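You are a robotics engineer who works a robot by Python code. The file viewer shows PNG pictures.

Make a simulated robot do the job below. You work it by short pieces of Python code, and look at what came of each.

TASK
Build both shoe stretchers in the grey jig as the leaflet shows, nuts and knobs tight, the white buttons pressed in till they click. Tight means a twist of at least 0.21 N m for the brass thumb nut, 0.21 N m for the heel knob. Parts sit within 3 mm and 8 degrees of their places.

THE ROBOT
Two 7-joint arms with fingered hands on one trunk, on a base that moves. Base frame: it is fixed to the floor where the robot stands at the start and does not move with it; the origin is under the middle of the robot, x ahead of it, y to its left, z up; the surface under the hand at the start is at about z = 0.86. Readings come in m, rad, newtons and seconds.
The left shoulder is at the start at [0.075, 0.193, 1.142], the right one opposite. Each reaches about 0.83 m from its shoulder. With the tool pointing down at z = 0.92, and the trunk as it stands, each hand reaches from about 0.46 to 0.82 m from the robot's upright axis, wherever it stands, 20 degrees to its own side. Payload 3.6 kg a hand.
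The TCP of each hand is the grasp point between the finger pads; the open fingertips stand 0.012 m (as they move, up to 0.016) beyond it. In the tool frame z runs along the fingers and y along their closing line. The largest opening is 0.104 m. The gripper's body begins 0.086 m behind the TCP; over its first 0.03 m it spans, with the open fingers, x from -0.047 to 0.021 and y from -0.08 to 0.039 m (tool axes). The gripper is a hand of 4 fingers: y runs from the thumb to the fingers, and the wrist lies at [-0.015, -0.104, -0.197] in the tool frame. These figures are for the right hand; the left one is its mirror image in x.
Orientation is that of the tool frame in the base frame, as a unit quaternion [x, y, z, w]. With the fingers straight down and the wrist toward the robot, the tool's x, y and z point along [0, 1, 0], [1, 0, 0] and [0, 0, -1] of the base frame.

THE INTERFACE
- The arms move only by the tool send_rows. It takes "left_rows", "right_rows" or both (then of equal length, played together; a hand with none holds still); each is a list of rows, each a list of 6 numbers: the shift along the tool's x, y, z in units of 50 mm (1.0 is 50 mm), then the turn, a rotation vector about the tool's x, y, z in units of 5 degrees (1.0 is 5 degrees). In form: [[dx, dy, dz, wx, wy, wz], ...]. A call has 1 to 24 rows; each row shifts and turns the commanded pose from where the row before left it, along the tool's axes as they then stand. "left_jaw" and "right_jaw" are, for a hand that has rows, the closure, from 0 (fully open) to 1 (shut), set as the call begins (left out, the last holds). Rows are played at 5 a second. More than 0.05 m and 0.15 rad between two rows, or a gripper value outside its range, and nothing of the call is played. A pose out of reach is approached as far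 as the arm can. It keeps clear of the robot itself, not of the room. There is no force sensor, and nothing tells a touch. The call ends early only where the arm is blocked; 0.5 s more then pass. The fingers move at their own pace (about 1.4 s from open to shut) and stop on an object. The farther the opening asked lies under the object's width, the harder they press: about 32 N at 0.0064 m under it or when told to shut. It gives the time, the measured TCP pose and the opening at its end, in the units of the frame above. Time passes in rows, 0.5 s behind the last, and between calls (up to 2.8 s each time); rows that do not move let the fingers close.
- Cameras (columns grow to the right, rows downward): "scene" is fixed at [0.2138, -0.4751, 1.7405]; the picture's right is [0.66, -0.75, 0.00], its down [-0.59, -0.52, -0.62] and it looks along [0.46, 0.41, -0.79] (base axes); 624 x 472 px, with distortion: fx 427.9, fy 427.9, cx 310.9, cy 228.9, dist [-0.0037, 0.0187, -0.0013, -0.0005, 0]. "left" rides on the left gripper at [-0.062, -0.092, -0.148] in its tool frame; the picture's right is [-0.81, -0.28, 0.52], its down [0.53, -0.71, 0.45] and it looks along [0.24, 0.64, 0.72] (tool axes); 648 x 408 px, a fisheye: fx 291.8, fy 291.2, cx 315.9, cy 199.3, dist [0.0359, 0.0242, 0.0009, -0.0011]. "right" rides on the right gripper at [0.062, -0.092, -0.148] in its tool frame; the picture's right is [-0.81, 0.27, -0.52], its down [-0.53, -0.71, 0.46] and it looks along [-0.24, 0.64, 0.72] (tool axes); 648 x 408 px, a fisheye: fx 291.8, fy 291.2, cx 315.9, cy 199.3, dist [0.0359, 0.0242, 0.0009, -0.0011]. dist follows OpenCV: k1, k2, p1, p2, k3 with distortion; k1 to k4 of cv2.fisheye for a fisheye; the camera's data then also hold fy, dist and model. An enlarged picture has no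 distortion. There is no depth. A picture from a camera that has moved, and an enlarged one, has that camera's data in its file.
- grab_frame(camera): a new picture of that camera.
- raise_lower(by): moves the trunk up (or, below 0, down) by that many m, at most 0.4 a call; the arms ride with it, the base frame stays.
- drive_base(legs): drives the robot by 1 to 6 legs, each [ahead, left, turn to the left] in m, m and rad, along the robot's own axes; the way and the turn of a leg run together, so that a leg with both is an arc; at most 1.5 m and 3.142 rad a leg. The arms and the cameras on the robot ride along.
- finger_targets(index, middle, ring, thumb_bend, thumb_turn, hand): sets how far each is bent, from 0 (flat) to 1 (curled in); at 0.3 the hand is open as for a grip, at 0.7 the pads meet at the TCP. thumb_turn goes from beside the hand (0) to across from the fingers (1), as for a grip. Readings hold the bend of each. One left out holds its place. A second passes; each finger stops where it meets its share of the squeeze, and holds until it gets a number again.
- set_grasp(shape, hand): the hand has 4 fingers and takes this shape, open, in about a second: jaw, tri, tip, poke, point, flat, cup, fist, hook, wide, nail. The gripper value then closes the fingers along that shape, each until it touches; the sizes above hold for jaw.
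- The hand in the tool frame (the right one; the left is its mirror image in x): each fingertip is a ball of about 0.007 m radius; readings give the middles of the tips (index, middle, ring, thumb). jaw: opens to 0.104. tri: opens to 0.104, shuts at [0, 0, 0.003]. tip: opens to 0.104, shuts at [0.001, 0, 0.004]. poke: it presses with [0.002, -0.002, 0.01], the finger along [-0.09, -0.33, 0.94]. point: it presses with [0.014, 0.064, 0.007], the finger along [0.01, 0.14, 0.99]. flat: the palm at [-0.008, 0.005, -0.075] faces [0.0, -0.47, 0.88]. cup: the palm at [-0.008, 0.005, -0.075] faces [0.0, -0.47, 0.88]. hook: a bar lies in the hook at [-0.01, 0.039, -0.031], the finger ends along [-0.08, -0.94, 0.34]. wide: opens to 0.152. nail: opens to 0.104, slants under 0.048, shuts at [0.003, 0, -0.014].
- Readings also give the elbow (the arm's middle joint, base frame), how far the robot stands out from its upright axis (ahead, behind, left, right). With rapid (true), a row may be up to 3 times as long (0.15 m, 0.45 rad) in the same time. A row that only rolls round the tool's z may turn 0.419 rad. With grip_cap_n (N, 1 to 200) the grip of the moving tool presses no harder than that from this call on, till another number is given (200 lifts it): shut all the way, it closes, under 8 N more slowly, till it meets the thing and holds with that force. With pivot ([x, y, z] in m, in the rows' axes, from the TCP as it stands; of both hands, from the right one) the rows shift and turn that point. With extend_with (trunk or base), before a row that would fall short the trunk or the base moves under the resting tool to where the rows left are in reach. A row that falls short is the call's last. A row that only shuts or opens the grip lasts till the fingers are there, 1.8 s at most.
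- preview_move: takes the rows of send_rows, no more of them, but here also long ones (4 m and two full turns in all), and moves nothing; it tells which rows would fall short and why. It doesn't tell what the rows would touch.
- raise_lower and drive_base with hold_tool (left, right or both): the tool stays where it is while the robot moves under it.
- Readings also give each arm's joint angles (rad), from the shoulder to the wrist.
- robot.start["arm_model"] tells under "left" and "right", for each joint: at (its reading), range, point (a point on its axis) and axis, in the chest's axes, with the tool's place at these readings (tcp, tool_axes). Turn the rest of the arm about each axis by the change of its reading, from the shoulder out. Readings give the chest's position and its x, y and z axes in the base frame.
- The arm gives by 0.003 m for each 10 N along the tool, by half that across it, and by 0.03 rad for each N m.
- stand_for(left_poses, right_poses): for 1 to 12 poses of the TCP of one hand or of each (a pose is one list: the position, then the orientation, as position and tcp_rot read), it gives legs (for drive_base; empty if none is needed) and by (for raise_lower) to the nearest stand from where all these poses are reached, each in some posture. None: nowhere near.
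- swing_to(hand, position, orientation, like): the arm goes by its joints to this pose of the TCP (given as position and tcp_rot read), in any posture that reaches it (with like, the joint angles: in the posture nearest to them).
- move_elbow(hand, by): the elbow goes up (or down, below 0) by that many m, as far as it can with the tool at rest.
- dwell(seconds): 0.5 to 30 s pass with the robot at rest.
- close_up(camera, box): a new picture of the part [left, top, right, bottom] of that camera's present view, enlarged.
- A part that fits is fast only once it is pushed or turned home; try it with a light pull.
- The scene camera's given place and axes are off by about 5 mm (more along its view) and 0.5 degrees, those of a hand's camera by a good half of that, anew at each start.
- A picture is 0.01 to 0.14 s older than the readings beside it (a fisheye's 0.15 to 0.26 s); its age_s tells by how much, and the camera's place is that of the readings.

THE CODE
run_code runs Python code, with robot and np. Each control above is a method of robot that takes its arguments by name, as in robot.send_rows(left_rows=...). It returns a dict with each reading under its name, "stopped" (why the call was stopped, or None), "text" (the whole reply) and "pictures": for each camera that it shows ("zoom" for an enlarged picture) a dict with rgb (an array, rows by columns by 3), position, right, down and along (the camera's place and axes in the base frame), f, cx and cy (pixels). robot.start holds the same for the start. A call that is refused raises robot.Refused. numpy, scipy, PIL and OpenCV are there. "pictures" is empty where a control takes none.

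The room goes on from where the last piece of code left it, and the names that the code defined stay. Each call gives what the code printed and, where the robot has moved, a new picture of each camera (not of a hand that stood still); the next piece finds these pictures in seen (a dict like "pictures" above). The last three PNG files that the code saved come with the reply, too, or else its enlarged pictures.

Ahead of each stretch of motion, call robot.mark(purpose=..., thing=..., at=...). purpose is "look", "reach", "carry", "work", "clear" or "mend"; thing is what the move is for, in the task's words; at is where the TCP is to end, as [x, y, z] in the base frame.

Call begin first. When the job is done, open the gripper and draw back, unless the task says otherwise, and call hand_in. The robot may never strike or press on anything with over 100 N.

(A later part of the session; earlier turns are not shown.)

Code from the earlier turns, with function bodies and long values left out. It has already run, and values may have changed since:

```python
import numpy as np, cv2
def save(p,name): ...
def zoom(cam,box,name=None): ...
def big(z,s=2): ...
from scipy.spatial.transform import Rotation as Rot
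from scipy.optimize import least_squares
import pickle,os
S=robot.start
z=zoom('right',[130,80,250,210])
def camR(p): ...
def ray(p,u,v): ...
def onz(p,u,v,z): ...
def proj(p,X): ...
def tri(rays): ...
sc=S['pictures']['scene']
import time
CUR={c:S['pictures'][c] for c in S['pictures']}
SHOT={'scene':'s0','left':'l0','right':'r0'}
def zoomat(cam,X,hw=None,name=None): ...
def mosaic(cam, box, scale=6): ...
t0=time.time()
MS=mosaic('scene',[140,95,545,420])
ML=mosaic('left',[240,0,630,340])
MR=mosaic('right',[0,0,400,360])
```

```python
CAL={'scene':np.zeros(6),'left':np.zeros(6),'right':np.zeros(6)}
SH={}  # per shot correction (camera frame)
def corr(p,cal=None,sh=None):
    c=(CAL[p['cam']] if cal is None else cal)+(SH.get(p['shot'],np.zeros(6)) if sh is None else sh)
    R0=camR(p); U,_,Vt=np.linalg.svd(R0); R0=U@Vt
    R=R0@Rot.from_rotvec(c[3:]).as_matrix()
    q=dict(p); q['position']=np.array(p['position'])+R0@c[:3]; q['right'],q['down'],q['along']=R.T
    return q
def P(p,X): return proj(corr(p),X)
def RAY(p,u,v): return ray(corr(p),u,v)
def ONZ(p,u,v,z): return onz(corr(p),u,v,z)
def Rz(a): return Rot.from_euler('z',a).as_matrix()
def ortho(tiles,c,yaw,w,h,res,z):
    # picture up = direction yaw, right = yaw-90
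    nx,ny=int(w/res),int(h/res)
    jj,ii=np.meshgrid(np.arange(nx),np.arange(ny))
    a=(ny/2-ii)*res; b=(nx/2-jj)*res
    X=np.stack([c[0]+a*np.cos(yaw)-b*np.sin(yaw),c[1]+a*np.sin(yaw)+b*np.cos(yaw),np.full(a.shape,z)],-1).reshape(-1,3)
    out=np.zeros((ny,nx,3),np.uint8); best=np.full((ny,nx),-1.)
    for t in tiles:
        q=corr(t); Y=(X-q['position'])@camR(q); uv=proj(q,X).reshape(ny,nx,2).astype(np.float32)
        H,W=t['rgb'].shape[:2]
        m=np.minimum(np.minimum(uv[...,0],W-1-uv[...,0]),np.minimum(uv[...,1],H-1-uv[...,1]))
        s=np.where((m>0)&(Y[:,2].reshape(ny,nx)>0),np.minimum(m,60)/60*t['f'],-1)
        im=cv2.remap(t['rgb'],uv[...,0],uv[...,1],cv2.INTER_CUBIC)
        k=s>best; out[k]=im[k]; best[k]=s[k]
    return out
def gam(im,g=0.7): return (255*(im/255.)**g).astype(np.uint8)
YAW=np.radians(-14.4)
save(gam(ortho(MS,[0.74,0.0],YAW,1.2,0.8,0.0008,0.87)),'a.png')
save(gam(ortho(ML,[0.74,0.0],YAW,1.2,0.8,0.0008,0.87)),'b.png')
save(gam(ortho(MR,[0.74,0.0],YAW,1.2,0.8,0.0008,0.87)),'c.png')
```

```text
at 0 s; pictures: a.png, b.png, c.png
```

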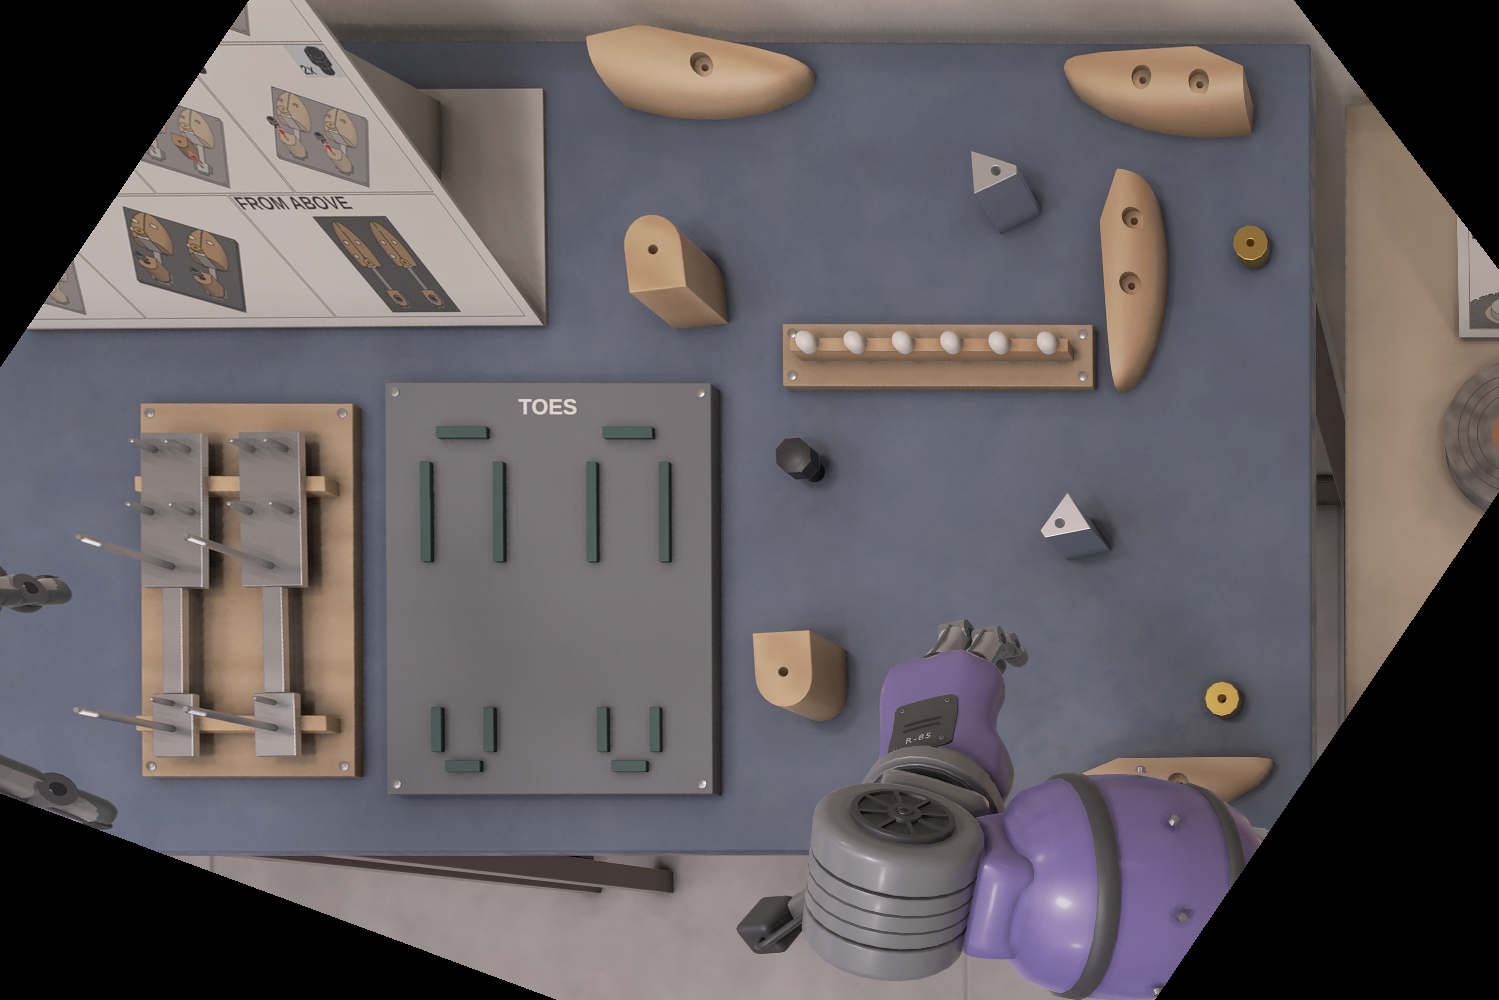

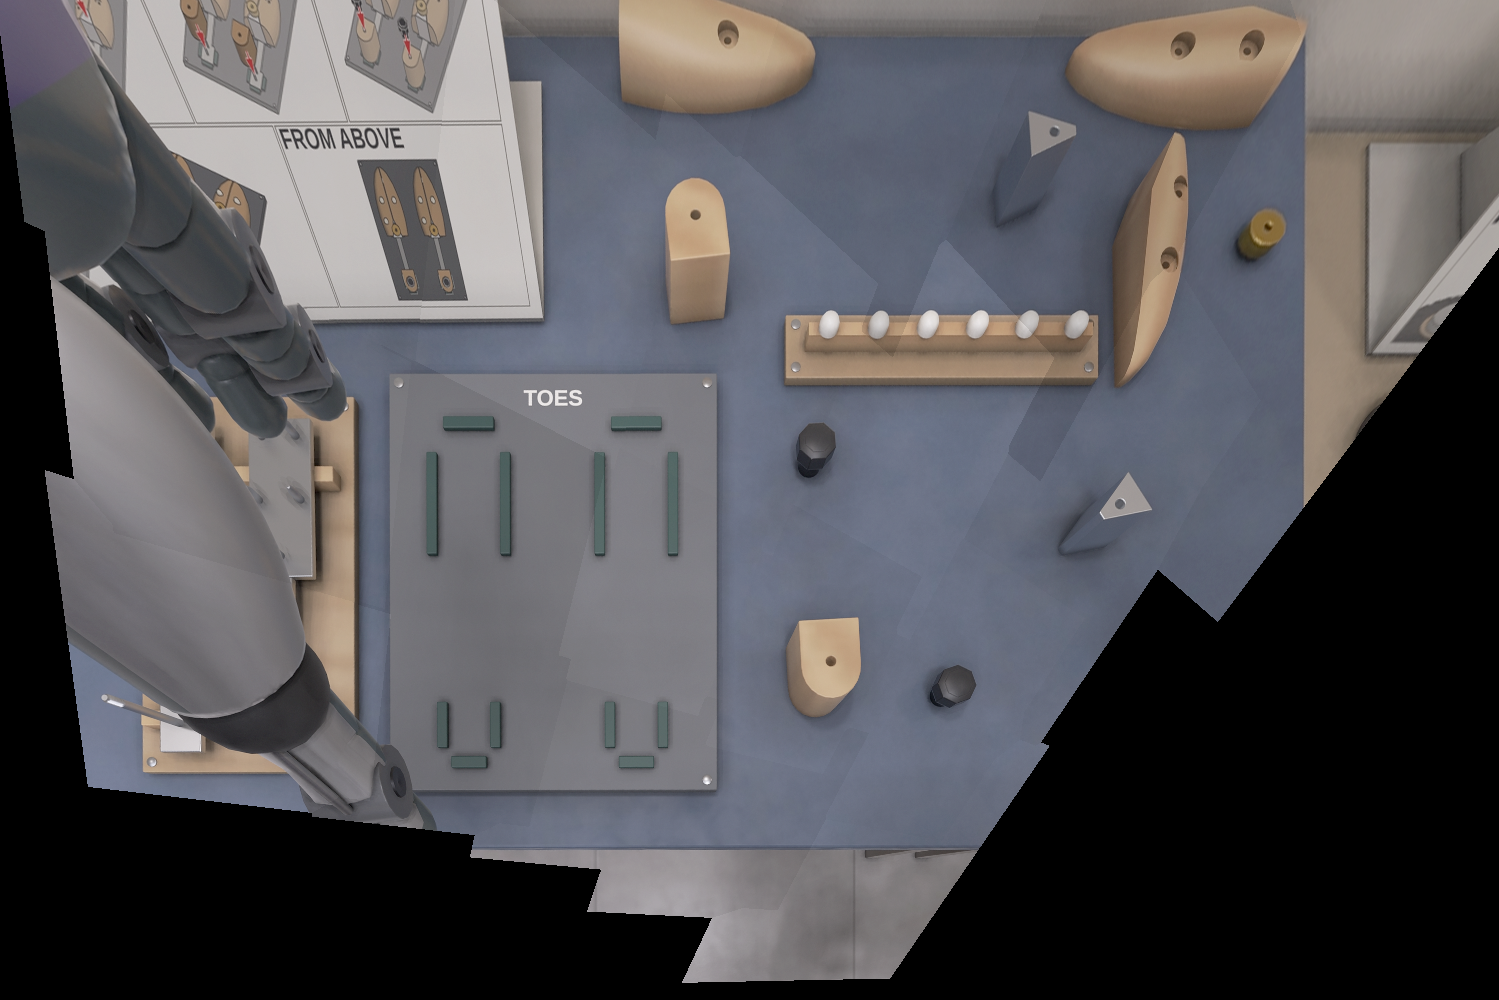

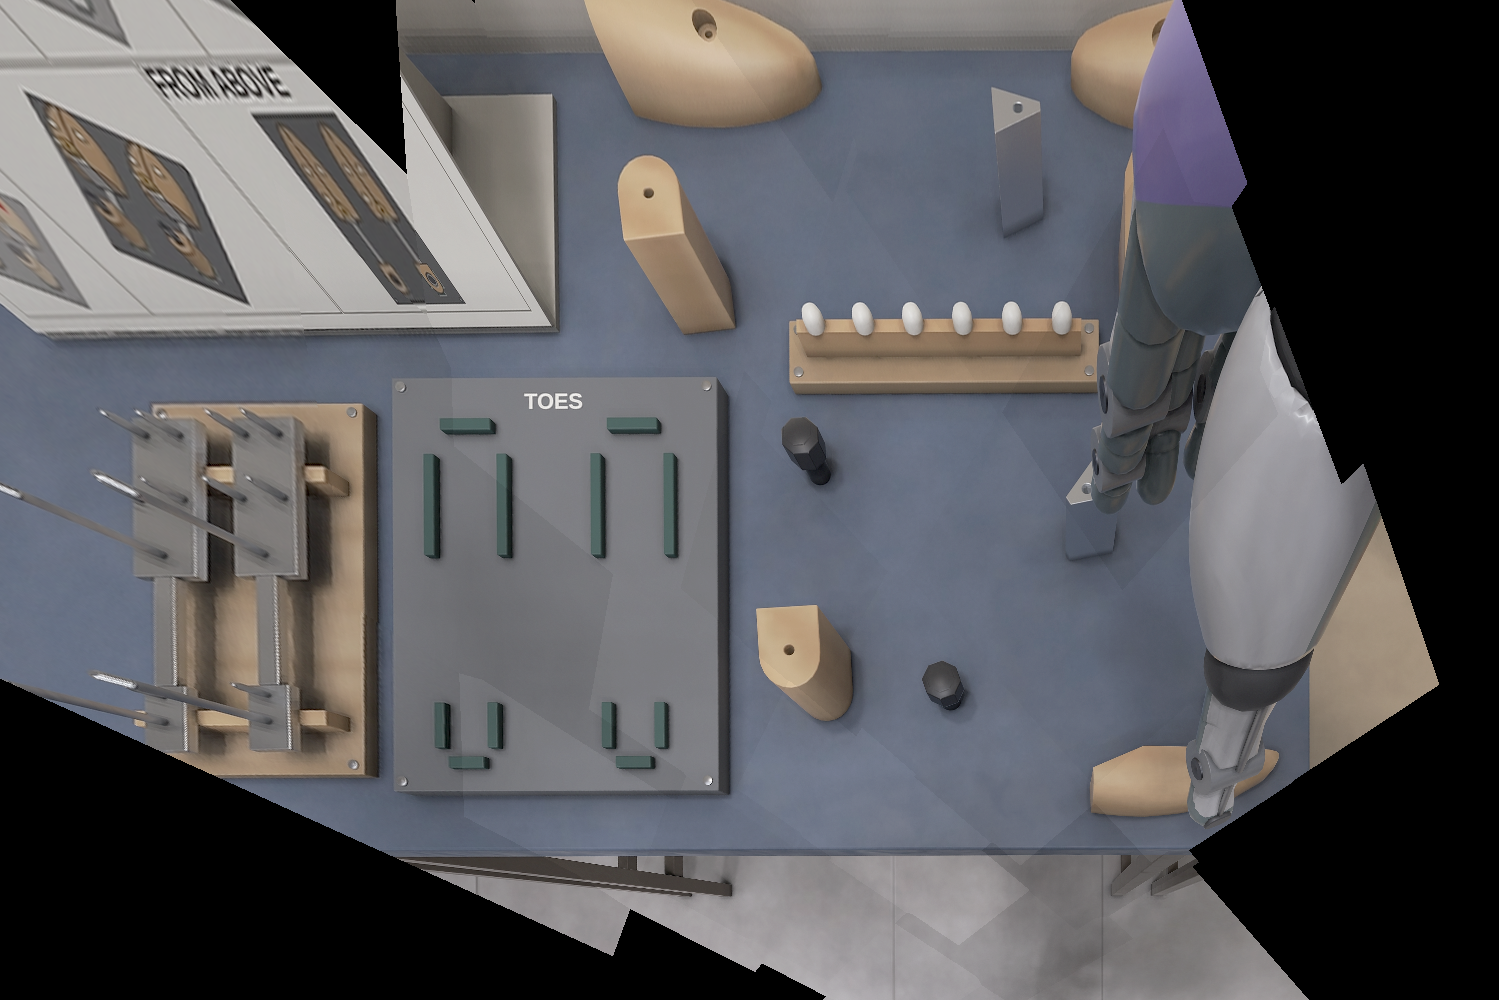

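```python
T0=np.array([0.74,0.0,0.]); RT=Rz(YAW)
def W(a,b,z): return T0+RT@np.array([a,b,z])
def TB(X): return (np.asarray(X)-T0)@RT
def o2X(j,i,c=(0.74,0),yaw=None,w=1.2,h=0.8,res=0.0008,z=0.87):
    yaw=YAW if yaw is None else yaw
    a=(int(h/res)/2-i)*res;b=(int(w/res)/2-j)*res
    return np.array([c[0]+a*np.cos(yaw)-b*np.sin(yaw),c[1]+a*np.sin(yaw)+b*np.cos(yaw),z])
def besttile(tiles,X):
    bs=-1;bt=None
    for t in tiles:
        u,v=P(t,X)[0];H,Wd=t['rgb'].shape[:2]
        m=min(u,Wd-1-u,v,H-1-v); s=min(m,60)/60*t['f'] if m>0 else -1
        if s>bs: bs,bt=s,t
    return bt
def light(t): return {k:v for k,v in t.items() if k!='rgb'}
OBS=[]  # (name, view, u, v, sigma px)
def addobs(name,tiles,X,sig_m=0.0006):
    t=besttile(tiles,X); u,v=P(t,X)[0]
    d=(X-t['position'])@t['along']
    OBS.append((name,light(t),u,v,sig_m*t['f']/d))
picks=dict(jFL=[(395,392),(399,383),(401,387)],jFR=[(701,393),(707,383),(707,386)],jNL=[(397,784),None,(403,781)],jNR=[(702,784),(707,780),(709,781)],
heelF=[(653,249),(695,215),(648,193)],heelN=[(783,671),(831,661),(789,650)],wF=[(996,171),(1054,131),(1018,107)],wN=[(1060,523),(1120,504),(1086,489)],
rNL=[(793,376),(795,367),(799,372)],rNR=[(1083,377),(1089,367),(1089,371)],bFR=[(342,413),None,(352,412)],bNR=[(345,766),None,(354,765)],bNL=[(151,766),(152,762),None],
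nutF=[(1250,243),(1268,227),None],leaf=[(543,89),(541,82),(553,95)],b1=[(805,342),(829,324),(812,319)],b6=[(1047,343),(1077,324),(1062,318)])
for n,pp in picks.items():
    for tiles,q in zip((MS,ML,MR),pp):
        if q: addobs(n,tiles,o2X(*q))
PTS={}
LEVEL=[['jFL','jFR','jNL','jNR'],['rNL','rNR'],['bFR','bNR','bNL'],['heelF','heelN'],['wF','wN'],['b1','b6']]
def BA(verbose=True,shots_sig=(0.0003,0.001)):
    names=sorted({o[0] for o in OBS}); names=[n for n in names if sum(o[0]==n for o in OBS)>=2]
    obs=[o for o in OBS if o[0] in names]
    shots=sorted({o[1]['shot'] for o in obs if o[1]['cam']!='scene'})
    X0=[PTS.get(n) if n in PTS else tri([RAY(o[1],o[2],o[3]) for o in obs if o[0]==n])[0] for n in names]
    cams=['scene','left','right']
    x0=np.r_[np.concatenate([CAL[c] for c in cams]),np.concatenate([SH.get(s,np.zeros(6)) for s in shots]),np.ravel(X0)]
    ns=len(shots); ni={n:i for i,n in enumerate(names)}; si={s:i for i,s in enumerate(shots)}
    R0=np.array([np.linalg.svd(camR(o[1]))[0]@np.linalg.svd(camR(o[1]))[2] for o in obs]); p0=np.array([o[1]['position'] for o in obs])
    ci=np.array([cams.index(o[1]['cam']) for o in obs]); sj=np.array([si.get(o[1]['shot'],-1) for o in obs]); pi=np.array([ni[o[0]] for o in obs])
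    xy=np.array([[(o[2]-o[1]['cx'])/o[1]['f'],(o[3]-o[1]['cy'])/o[1]['f']] for o in obs]); sg=np.array([o[4]/o[1]['f'] for o in obs])
    def res(x,full=False):
        c=x[:18].reshape(3,6); s=np.vstack([x[18:18+6*ns].reshape(ns,6),np.zeros(6)]); X=x[18+6*ns:].reshape(-1,3)
        cc=c[ci]+s[sj]
        R=R0@Rot.from_rotvec(cc[:,3:]).as_matrix(); p=p0+np.einsum('nij,nj->ni',R0,cc[:,:3])
        Y=np.einsum('nji,nj->ni',R,X[pi]-p); e=(Y[:,:2]/Y[:,2:]-xy)
        if full: return e*Y[:,2:]
        r=[(e/sg[:,None]).ravel(),c[0]/[.004,.004,.007,.007,.007,.007],c[1]/[.002,.002,.004,.004,.004,.004],c[2]/[.002,.002,.004,.004,.004,.004],(s[:-1]/np.repeat(shots_sig,3)).ravel()]
        for L in LEVEL:
            L=[ni[n] for n in L if n in ni]
            if len(L)>1: r.append((X[L,2]-X[L,2].mean())/0.0001)
        return np.concatenate(r)
    sol=least_squares(res,x0,loss='soft_l1',f_scale=2,x_scale=0.001); x=sol.x
    for i,c in enumerate(cams): CAL[c]=x[6*i:6*i+6]
    for s,i in si.items(): SH[s]=x[18+6*i:24+6*i]
    for n,i in ni.items(): PTS[n]=x[18+6*ns:].reshape(-1,3)[i]
    e=res(x,True)*1000
    print('rms mm',np.sqrt((e**2).mean()),{c:CAL[c] for c in cams})
    if verbose:
        for n in names: print(n,TB(PTS[n]),[ (o[1]['shot'],round(float(np.linalg.norm(e[k])),2)) for k,o in enumerate(obs) if o[0]==n])
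    return sol
BA();
def patches(items,sets,size=0.02,px=160):
    rows=[]
    for tiles in sets:
        row=[]
        for n in items:
            X=PTS[n] if isinstance(n,str) else n
            t=besttile(tiles,X)
            im=gam(ortho([t],X,YAW,size,size,size/px*0.99999,X[2])) if t is not None else np.zeros((px,px,3),np.uint8)
            im=im[:px,:px].copy(); h=px//2
            for a,b in (((h,0),(h,px//6)),((h,px),(h,px-px//6)),((0,h),(px//6,h)),((px,h),(px-px//6,h))): cv2.line(im,a,b,(255,0,0),1)
            im[h,h]=(255,0,0)
            if isinstance(n,str): cv2.putText(im,n,(2,12),0,0.45,(0,255,0),1)
            row.append(im)
        rows.append(np.hstack(row))
    return np.vstack(rows)
N=list(picks)
save(patches(N[:9],(MS,ML,MR)),'a.png'); save(patches(N[9:],(MS,ML,MR)),'b.png')
```

```text
rms mm 0.17748210510008663 {'scene': array([ 0.0012, -0.0047, -0.0079, -0.0048,  0.003 , -0.0011]), 'left': array([ 0.0017,  0.0004,  0.0007, -0.0021, -0.0004,  0.0011]), 'right': array([-0.0007, -0.0006, -0.0009, -0.0003, -0.0012,  0.002 ])}
b1 [ 0.1208 -0.0584  0.8864] [('s0', 0.32), ('l0', 0.25), ('r0', 0.08)]
b6 [ 0.1207 -0.2487  0.8864] [('s0', 0.17), ('l0', 0.2), ('r0', 0.17)]
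bFR [0.0734 0.3239 0.8687] [('s0', 0.34), ('r0', 0.24)]
bNL [-0.2108  0.4774  0.8687] [('s0', 0.12), ('l0', 0.11)]
bNR [-0.2111  0.3227  0.8687] [('s0', 0.56), ('r0', 0.26)]
heelF [0.1791 0.0453 0.908 ] [('s0', 0.28), ('l0', 0.22), ('r0', 0.26)]
heelN [-0.1458 -0.0543  0.908 ] [('s0', 0.32), ('l0', 0.11), ('r0', 0.17)]
jFL [0.0885 0.2782 0.8722] [('s0', 0.18), ('l0', 0.22), ('r0', 0.14)]
jFR [0.0883 0.034  0.8722] [('s0', 0.21), ('l0', 0.04), ('r0', 0.2)]
jNL [-0.2257  0.2773  0.8722] [('s0', 0.19), ('r0', 0.22)]
jNR [-0.2257  0.0335  0.8722] [('s0', 0.15), ('l0', 0.35), ('r0', 0.5)]
leaf [0.3392 0.1676 0.863 ] [('s0', 0.26), ('l0', 0.11), ('r0', 0.14)]
nutF [ 0.2084 -0.4068  0.8746] [('s0', 0.06), ('l0', 0.05)]
rNL [ 0.1044 -0.0369  0.8684] [('s0', 0.33), ('l0', 0.44), ('r0', 0.31)]
rNR [ 0.104  -0.2707  0.8684] [('s0', 0.2), ('l0', 0.25), ('r0', 0.27)]
wF [ 0.2419 -0.2175  0.9062] [('s0', 0.19), ('l0', 0.1), ('r0', 0.19)]
wN [-0.0303 -0.2662  0.9062] [('s0', 0.36), ('l0', 0.07), ('r0', 0.4)]
at 0 s; pictures: a.png, b.png
```

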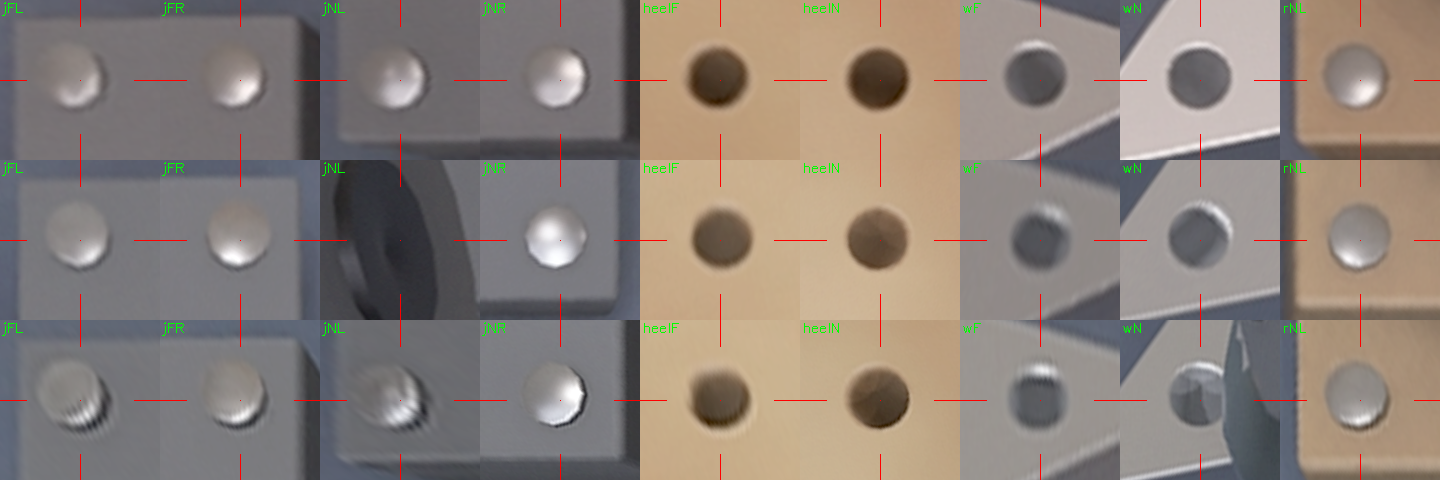

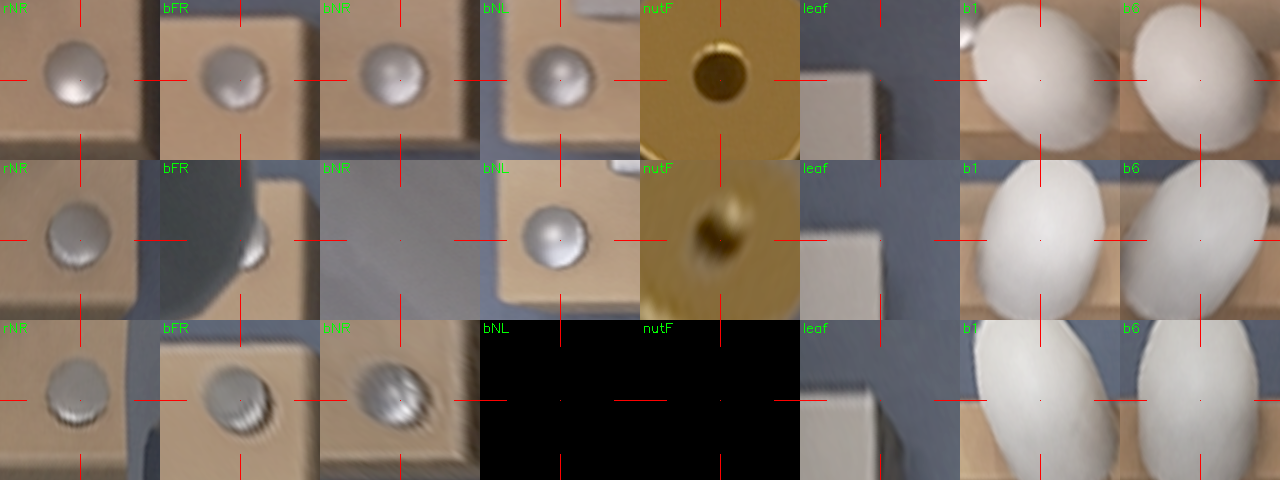

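```python
off={'jFL':[(-7,-4),(-2,-4),(-6,-2)],'jFR':[(-6,-4),(-1,-5),(-5,-4)],'jNL':[(-6,-3),None,(-6,-4)],'jNR':[(-5,-3),(-5,-3),(-5,-5)],
'heelF':[(-3,-3),(2,-2),(0,-1)],'heelN':[(-3,-2),(-2,-2),(-2,-2)],'wF':[(-5,-5),(2,-1),(-1,-2)],'wN':[(-1,-3),(0,-3),(0,-3)],
'rNL':[(-4,-4),(0,-4),(-3,-3)],'rNR':[(-5,-7),(-1,-5),(-2,-6)],'bFR':[(-6,-2),None,(-1,0)],'bNR':[(-6,-5),None,(-5,-4)],'bNL':[(0,-4),(-5,-3),None]}
OBS=[]
for n,pp in off.items():
    for tiles,q in zip((MS,ML,MR),pp):
        if q: addobs(n,tiles,PTS[n]+RT@np.array([-q[1],-q[0],0])*0.000125,0.0002)
BA();
def grid(im,ca,cb,w,h,res,step=0.01):
    im=im.copy(); ny,nx=im.shape[:2]
    for a in np.arange(np.ceil((ca-h/2)/step),(ca+h/2)/step)*step:
        i=int(round(ny/2-(a-ca)/res)); cv2.line(im,(0,i),(10,i),(255,255,0),1); cv2.putText(im,'%d'%round(a*1000),(12,i+4),0,0.4,(255,255,0),1)
        for b in np.arange(np.ceil((cb-w/2)/step),(cb+w/2)/step)*step:
            j=int(round(nx/2-(b-cb)/res))
            if 0<=i<ny and 0<=j<nx: cv2.circle(im,(j,i),1,(255,255,0),-1)
    for b in np.arange(np.ceil((cb-w/2)/step),(cb+w/2)/step)*step:
        j=int(round(nx/2-(b-cb)/res)); cv2.line(im,(j,0),(j,10),(255,255,0),1); cv2.putText(im,'%d'%round(b*1000),(j-12,22),0,0.4,(255,255,0),1)
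    return im
def top(tiles,ca,cb,w,h,z,res=0.00025,g=True,step=0.01):
    im=gam(ortho(tiles,W(ca,cb,0),YAW,w,h,res,z))
    return grid(im,ca,cb,w,h,res,step) if g else im
save(top(ML,-0.07,0.155,0.27,0.33,0.877,step=0.02),'a.png')
save(top(MS,-0.07,0.40,0.2,0.31,0.885,step=0.02),'b.png')
save(top(MR,-0.07,0.40,0.2,0.31,0.885,step=0.02),'c.png')
```

```text
rms mm 0.05588513806212899 {'scene': array([ 0.0027, -0.0052, -0.0062, -0.006 ,  0.0006,  0.0005]), 'left': array([ 0.0017,  0.0005,  0.0005, -0.0032,  0.001 ,  0.0016]), 'right': array([-0.0009, -0.0005, -0.0017, -0.0013, -0.0018,  0.0021])}
bFR [0.0716 0.3229 0.8693] [('s0', 0.15), ('r0', 0.1)]
bNL [-0.2114  0.4766  0.8693] [('s0', 0.05), ('l0', 0.04)]
bNR [-0.2116  0.3228  0.8693] [('s0', 0.06), ('r0', 0.03)]
heelF [0.1769 0.0444 0.9086] [('s0', 0.04), ('l0', 0.04), ('r0', 0.01)]
heelN [-0.1468 -0.0543  0.9086] [('s0', 0.04), ('l0', 0.03), ('r0', 0.04)]
jFL [0.0865 0.2771 0.8732] [('s0', 0.11), ('l0', 0.14), ('r0', 0.15)]
jFR [0.0865 0.0336 0.8732] [('s0', 0.08), ('l0', 0.08), ('r0', 0.07)]
jNL [-0.2264  0.277   0.8732] [('s0', 0.08), ('r0', 0.04)]
jNR [-0.2264  0.0336  0.8732] [('s0', 0.06), ('l0', 0.14), ('r0', 0.11)]
rNL [ 0.1025 -0.0372  0.8693] [('s0', 0.1), ('l0', 0.06), ('r0', 0.07)]
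rNR [ 0.1024 -0.2703  0.8693] [('s0', 0.07), ('l0', 0.02), ('r0', 0.09)]
wF [ 0.2393 -0.2175  0.9069] [('s0', 0.1), ('l0', 0.04), ('r0', 0.04)]
wN [-0.0316 -0.2661  0.9069] [('s0', 0.05), ('l0', 0.05), ('r0', 0.04)]
at 0 s; pictures: a.png, b.png, c.png
```

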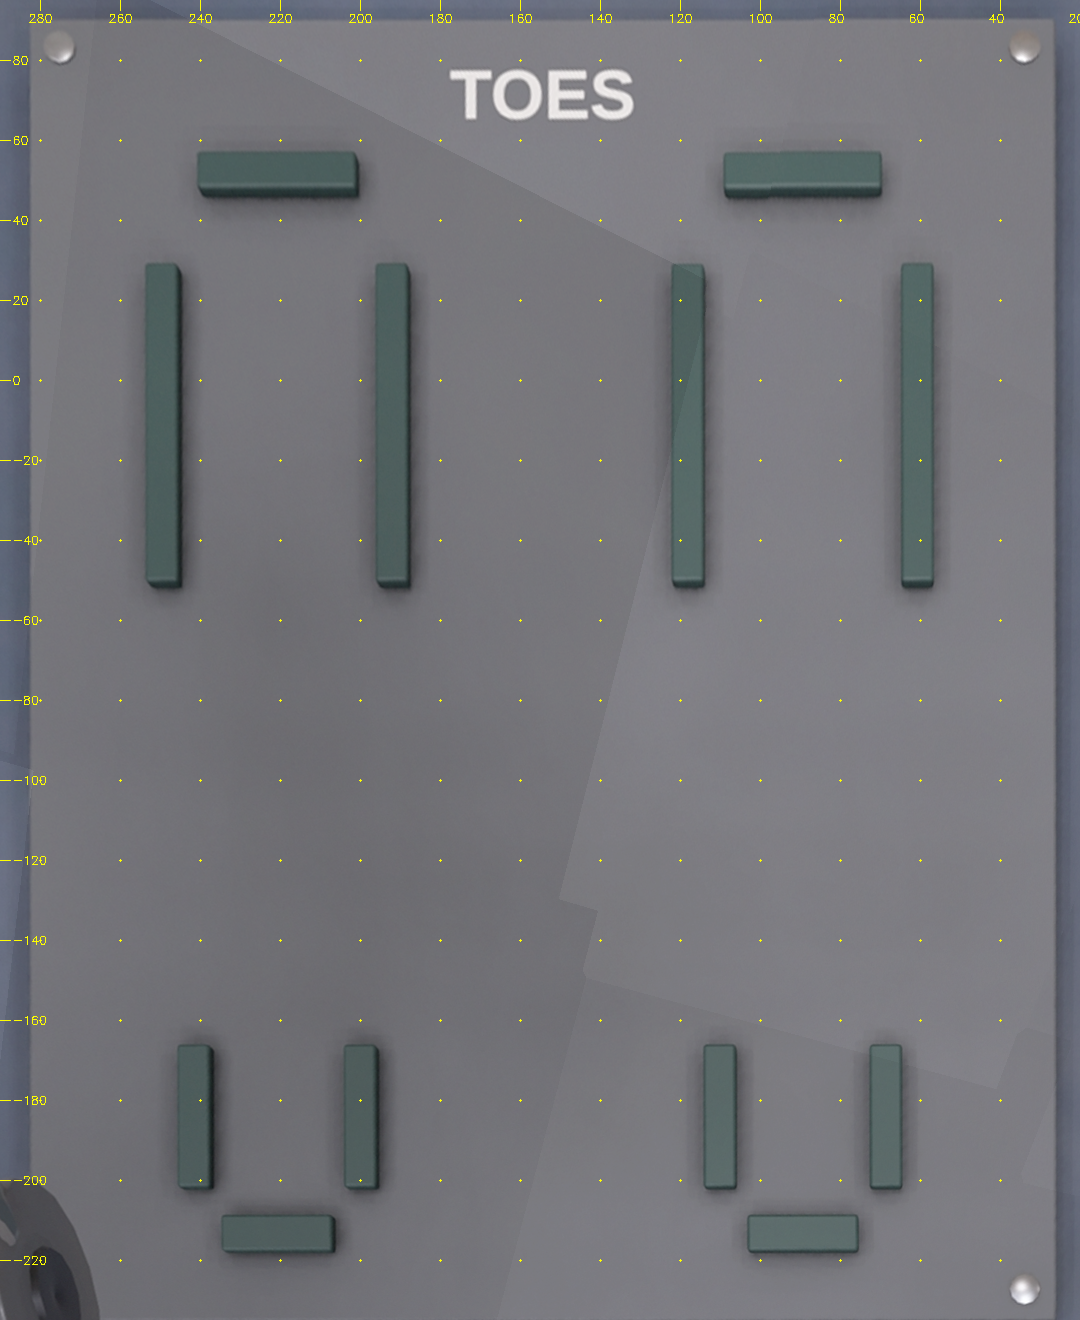

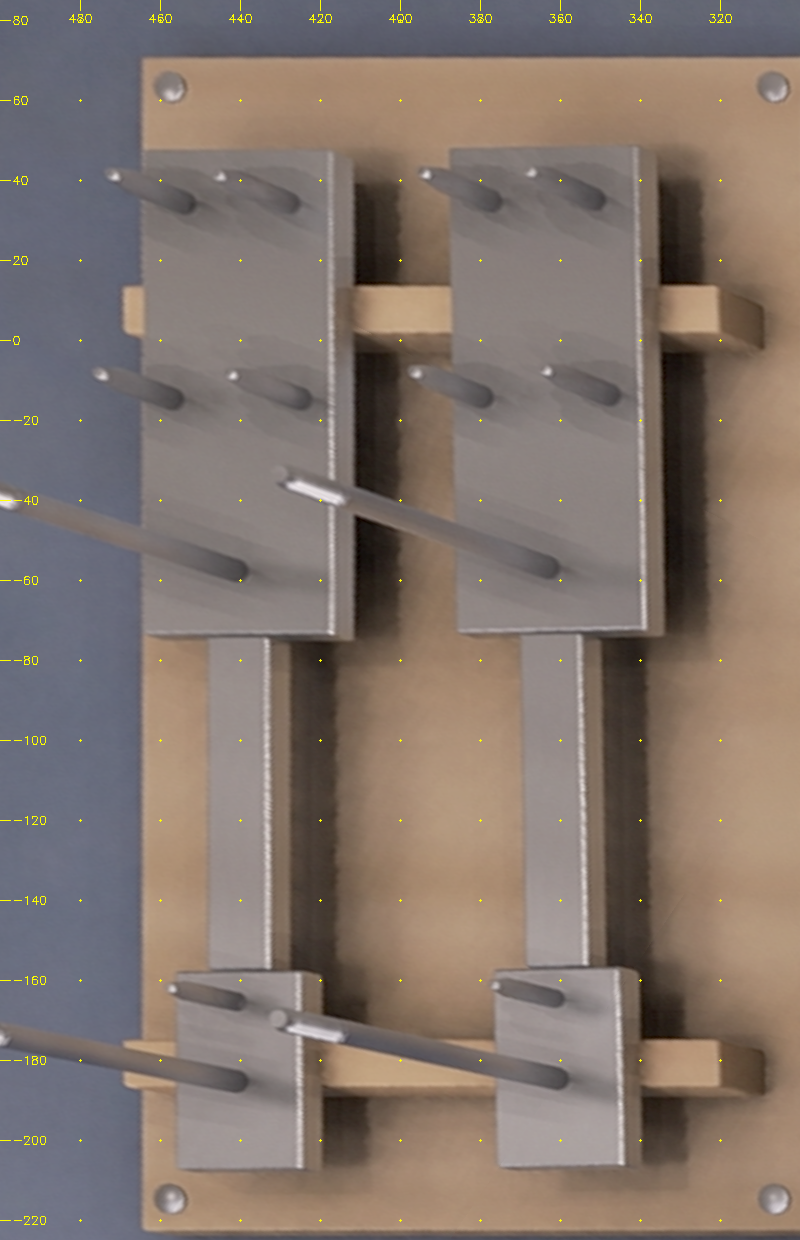

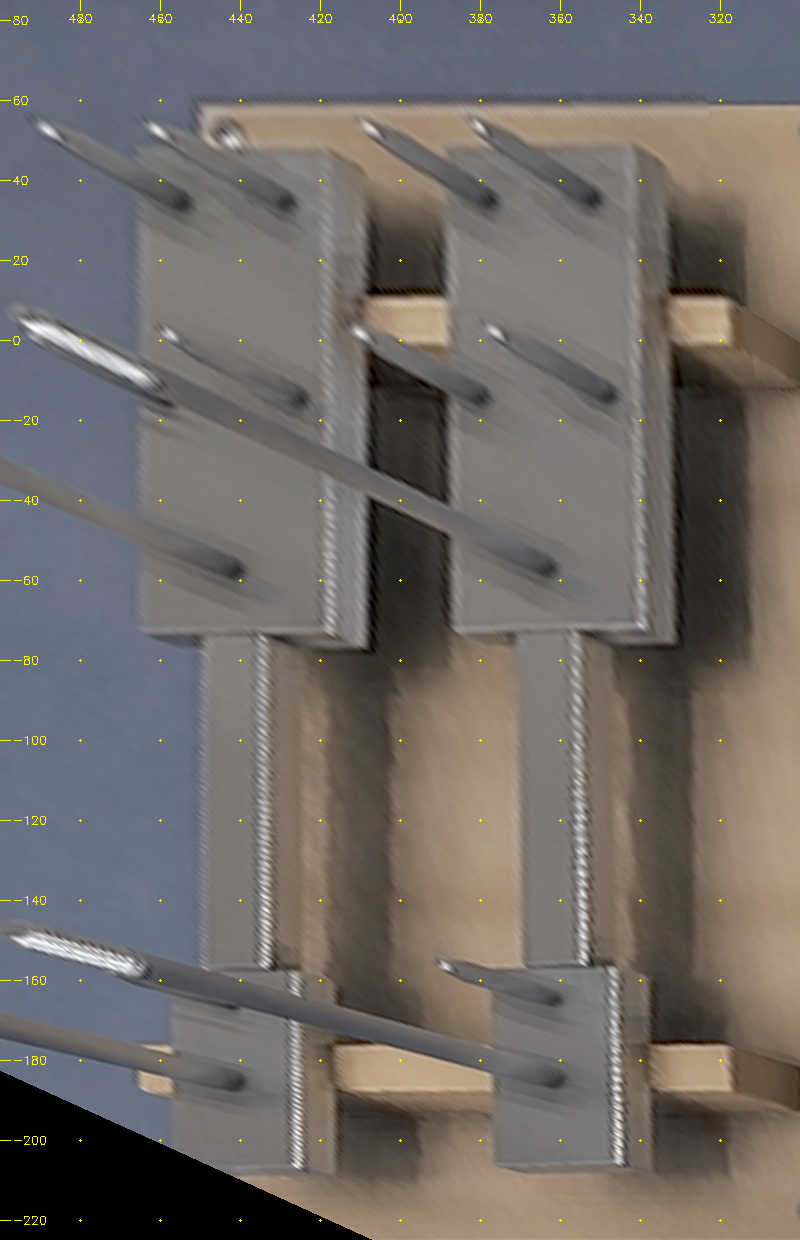

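```python
def plane_view(tiles,O,ex,ey,w,h,res,step=0.01):
    # picture right = ex, up = ey, O at centre
    nx,ny=int(w/res),int(h/res)
    jj,ii=np.meshgrid(np.arange(nx),np.arange(ny))
    X=(np.asarray(O)+((jj-nx/2)*res)[...,None]*ex+((ny/2-ii)*res)[...,None]*ey).reshape(-1,3)
    out=np.zeros((ny,nx,3),np.uint8); best=np.full((ny,nx),-1.)
    for t in tiles:
        q=corr(t); Y=(X-q['position'])@camR(q); uv=proj(q,X).reshape(ny,nx,2).astype(np.float32)
        H,Wd=t['rgb'].shape[:2]
        m=np.minimum(np.minimum(uv[...,0],Wd-1-uv[...,0]),np.minimum(uv[...,1],H-1-uv[...,1]))
        s=np.where((m>0)&(Y[:,2].reshape(ny,nx)>0),np.minimum(m,60)/60*t['f'],-1)
        im=cv2.remap(t['rgb'],uv[...,0],uv[...,1],cv2.INTER_CUBIC)
        k=s>best; out[k]=im[k]; best[k]=s[k]
    out=gam(out)
    if step:
        for a in np.arange(np.ceil(-h/2/step),h/2/step)*step:
            i=int(round(ny/2-a/res)); cv2.putText(out,'%d'%round(a*1000),(2,i+4),0,0.4,(255,255,0),1)
            for b in np.arange(np.ceil(-w/2/step),w/2/step)*step:
                j=int(round(nx/2+b/res)); cv2.circle(out,(j,i),1,(255,255,0),-1)
        for b in np.arange(np.ceil(-w/2/step),w/2/step)*step:
            cv2.putText(out,'%d'%round(b*1000),(int(nx/2+b/res)-10,12),0,0.4,(255,255,0),1)
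    return out
EA=RT[:,0];EB=RT[:,1];EZ=np.array([0,0,1.])
ZT=0.861
a=top(MS,0.17,-0.31,0.1,0.2,ZT,res=0.0002); b=top(ML,0.17,-0.31,0.1,0.2,ZT,res=0.0002)
save(np.hstack([a,b]),'a.png')
a=top(MS,0.335,-0.33,0.22,0.11,ZT,res=0.0002); b=top(ML,0.335,-0.33,0.22,0.11,ZT,res=0.0002)
save(np.vstack([a,b]),'b.png')
a=top(MS,0.345,0.03,0.22,0.11,ZT,res=0.0002); b=top(ML,0.345,0.03,0.22,0.11,ZT,res=0.0002)
save(np.vstack([a,b]),'c.png')
print(TB(corr(MS[0])['position']),TB(corr(ML[0])['position']),TB(corr(MR[0])['position']))
```

```text
[-0.3891 -0.5923  1.7486] [-0.3137  0.0632  1.326 ] [-0.3491 -0.2481  1.207 ]
at 0 s; pictures: a.png, b.png, c.png
```

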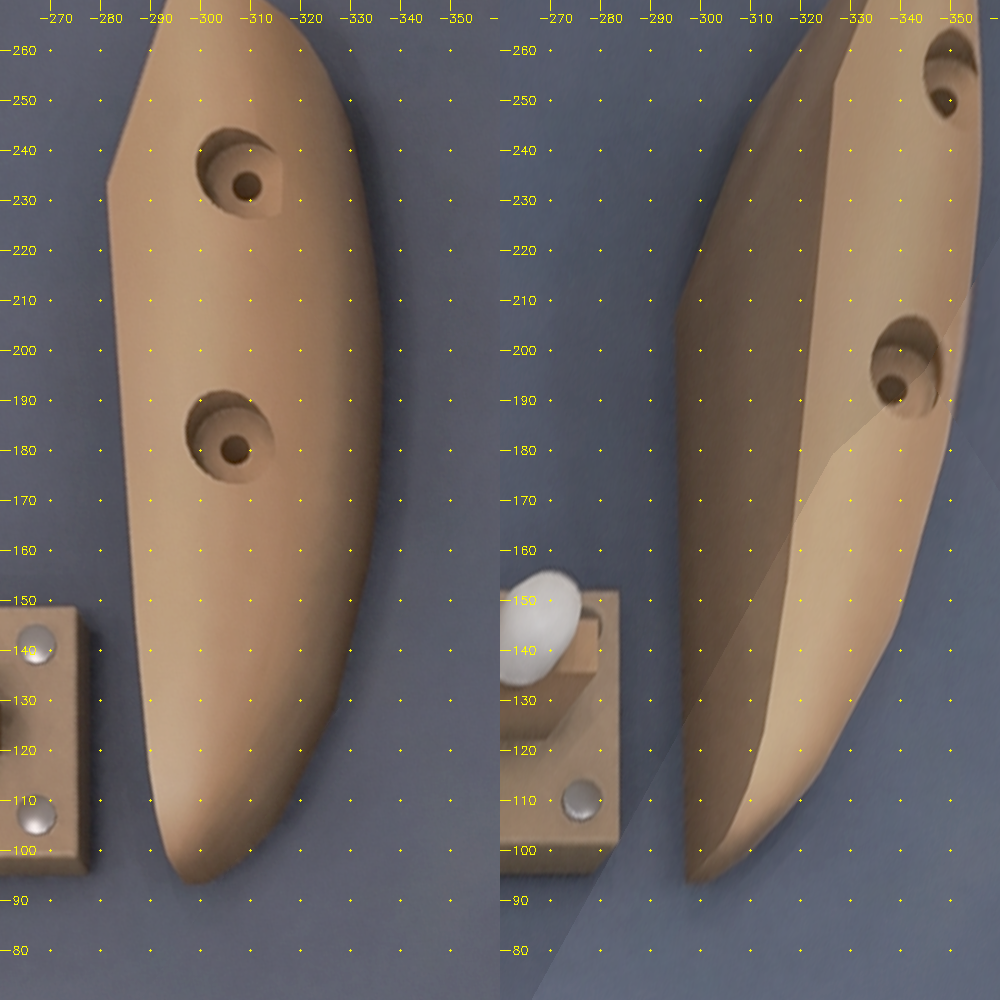

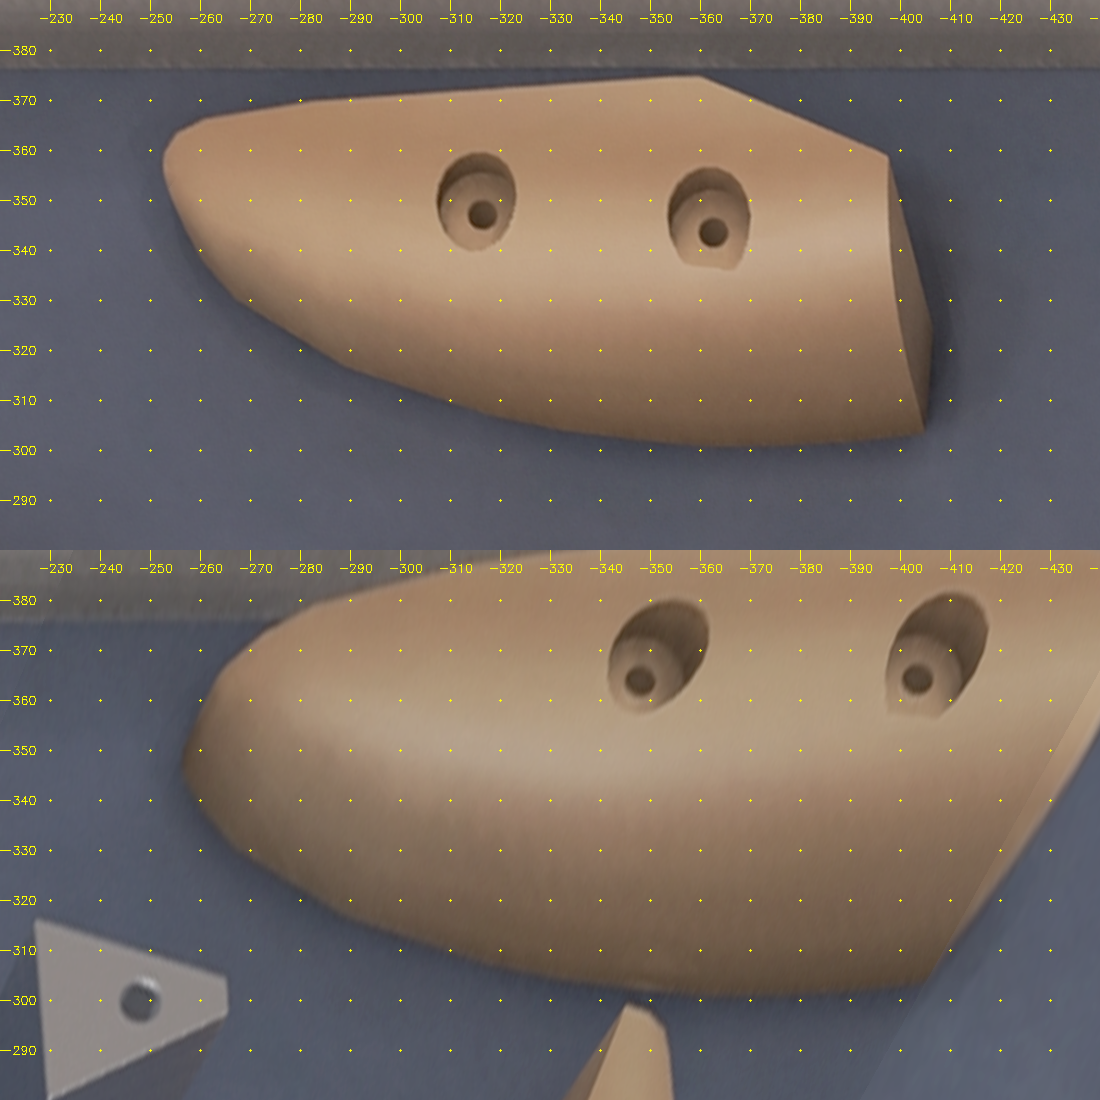

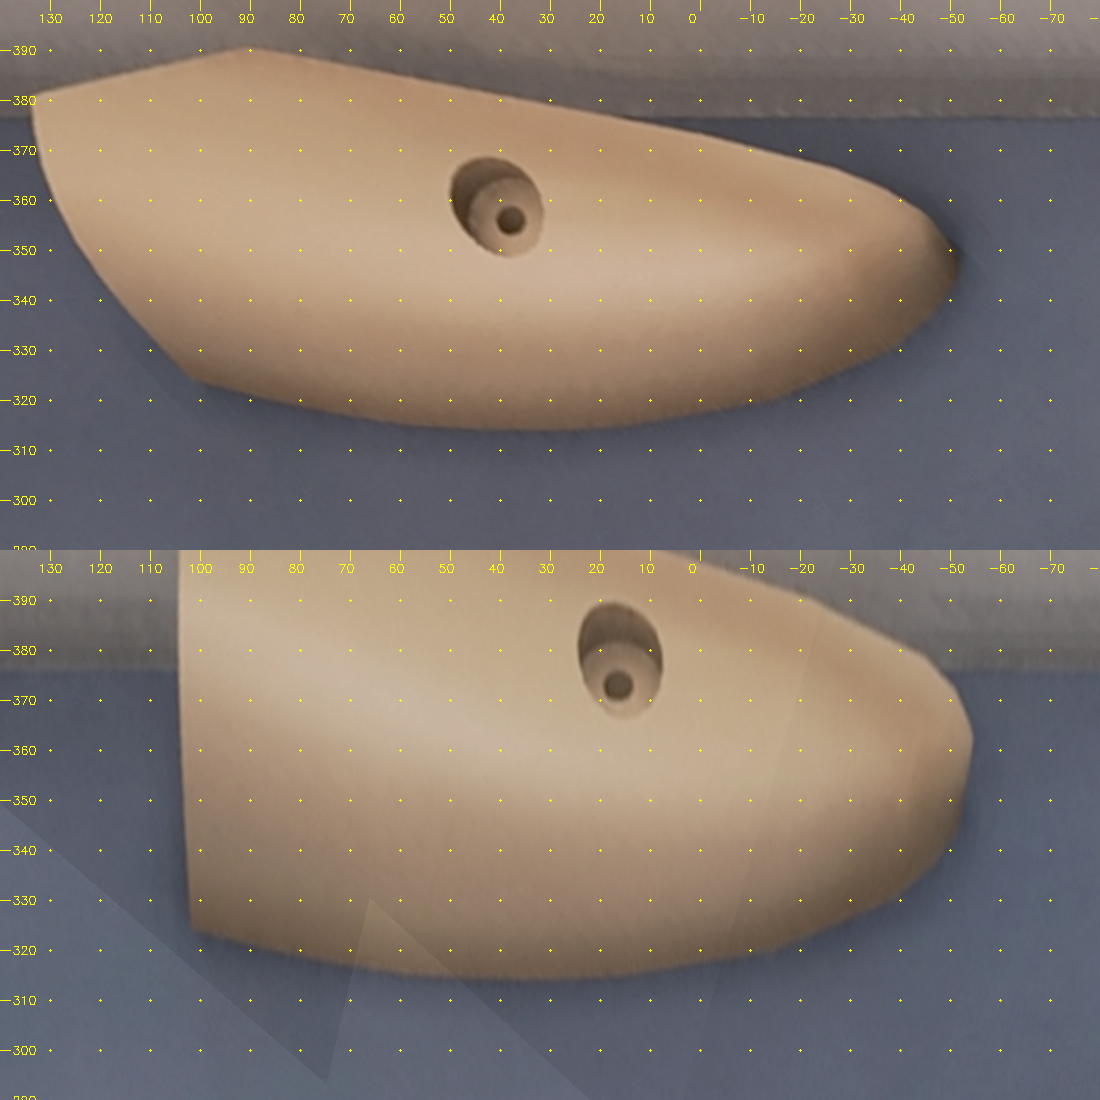

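```python
CS=corr(MS[0])['position'];CL=corr(ML[0])['position'];CR=corr(MR[0])['position']
def tr(*items,z=ZT):
    rays=[]
    for C,(a,b) in items:
        X=W(a/1000,b/1000,z); d=X-C; rays.append((C,d/np.linalg.norm(d)))
    X,e=tri(rays); return np.round(TB(X)*1000,1),np.round(np.array(e)*1000,2)
print('A rear hole',tr((CS,(233,-309.5)),(CL,(249.5,-348.6))))
print('A front hole',tr((CS,(180,-307)),(CL,(192.3,-338.2))))
print('A notch top',tr((CS,(233.5,-281.3)),(CL,(253,-326.8))))
print('B front hole',tr((CS,(347.2,-316.5)),(CL,(363.8,-348))))
print('B rear hole',tr((CS,(343.6,-362.6)),(CL,(364.3,-403.4))))
print('R1 hole',tr((CS,(356,37.8)),(CL,(372.8,16.4))))
# inner face of half A, and rear faces
a=plane_view(ML,W(0.17,-0.2957,ZT+0.02),-EA,EZ,0.18,0.06,0.00015)
b=plane_view(MS,W(0.325,-0.4065,ZT+0.02),EA,EZ,0.18,0.06,0.00015)
c=top(MR,-0.225,-0.35,0.18,0.08,ZT,res=0.00015)
save(np.vstack([a[:,:1199],b[:,:1199],c[:,:1199]]),'a.png')
print(robot.stand_for(right_poses=[list(W(0.33,0.05,0.88))+[0.707,0.707,0,0]]))
```

```text
A rear hole (array([ 210.2, -319.9,  893.5]), array([0.02, 0.02]))
A front hole (array([ 163.3, -315.4,  887.4]), array([0.2, 0.2]))
A notch top (array([ 206.6, -294.8,  899.2]), array([0.1, 0.1]))
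B front hole (array([ 325.4, -324.7,  887.4]), array([0.02, 0.02]))
B rear hole (array([ 317. , -370.9,  893.3]), array([0.09, 0.09]))
R1 hole (array([333.8,  19.1, 887.4]), array([0., 0.]))
{'stopped': None, 'text': 'legs: [[0.375, 0.075, 0.0], [0.0, 0.0, 0.262]]\nby: 0.0', 'legs': [[0.375, 0.075, 0.0], [0.0, 0.0, 0.262]], 'by': 0.0, 'pictures': {}}
at 0 s; pictures: scene, a.png
```

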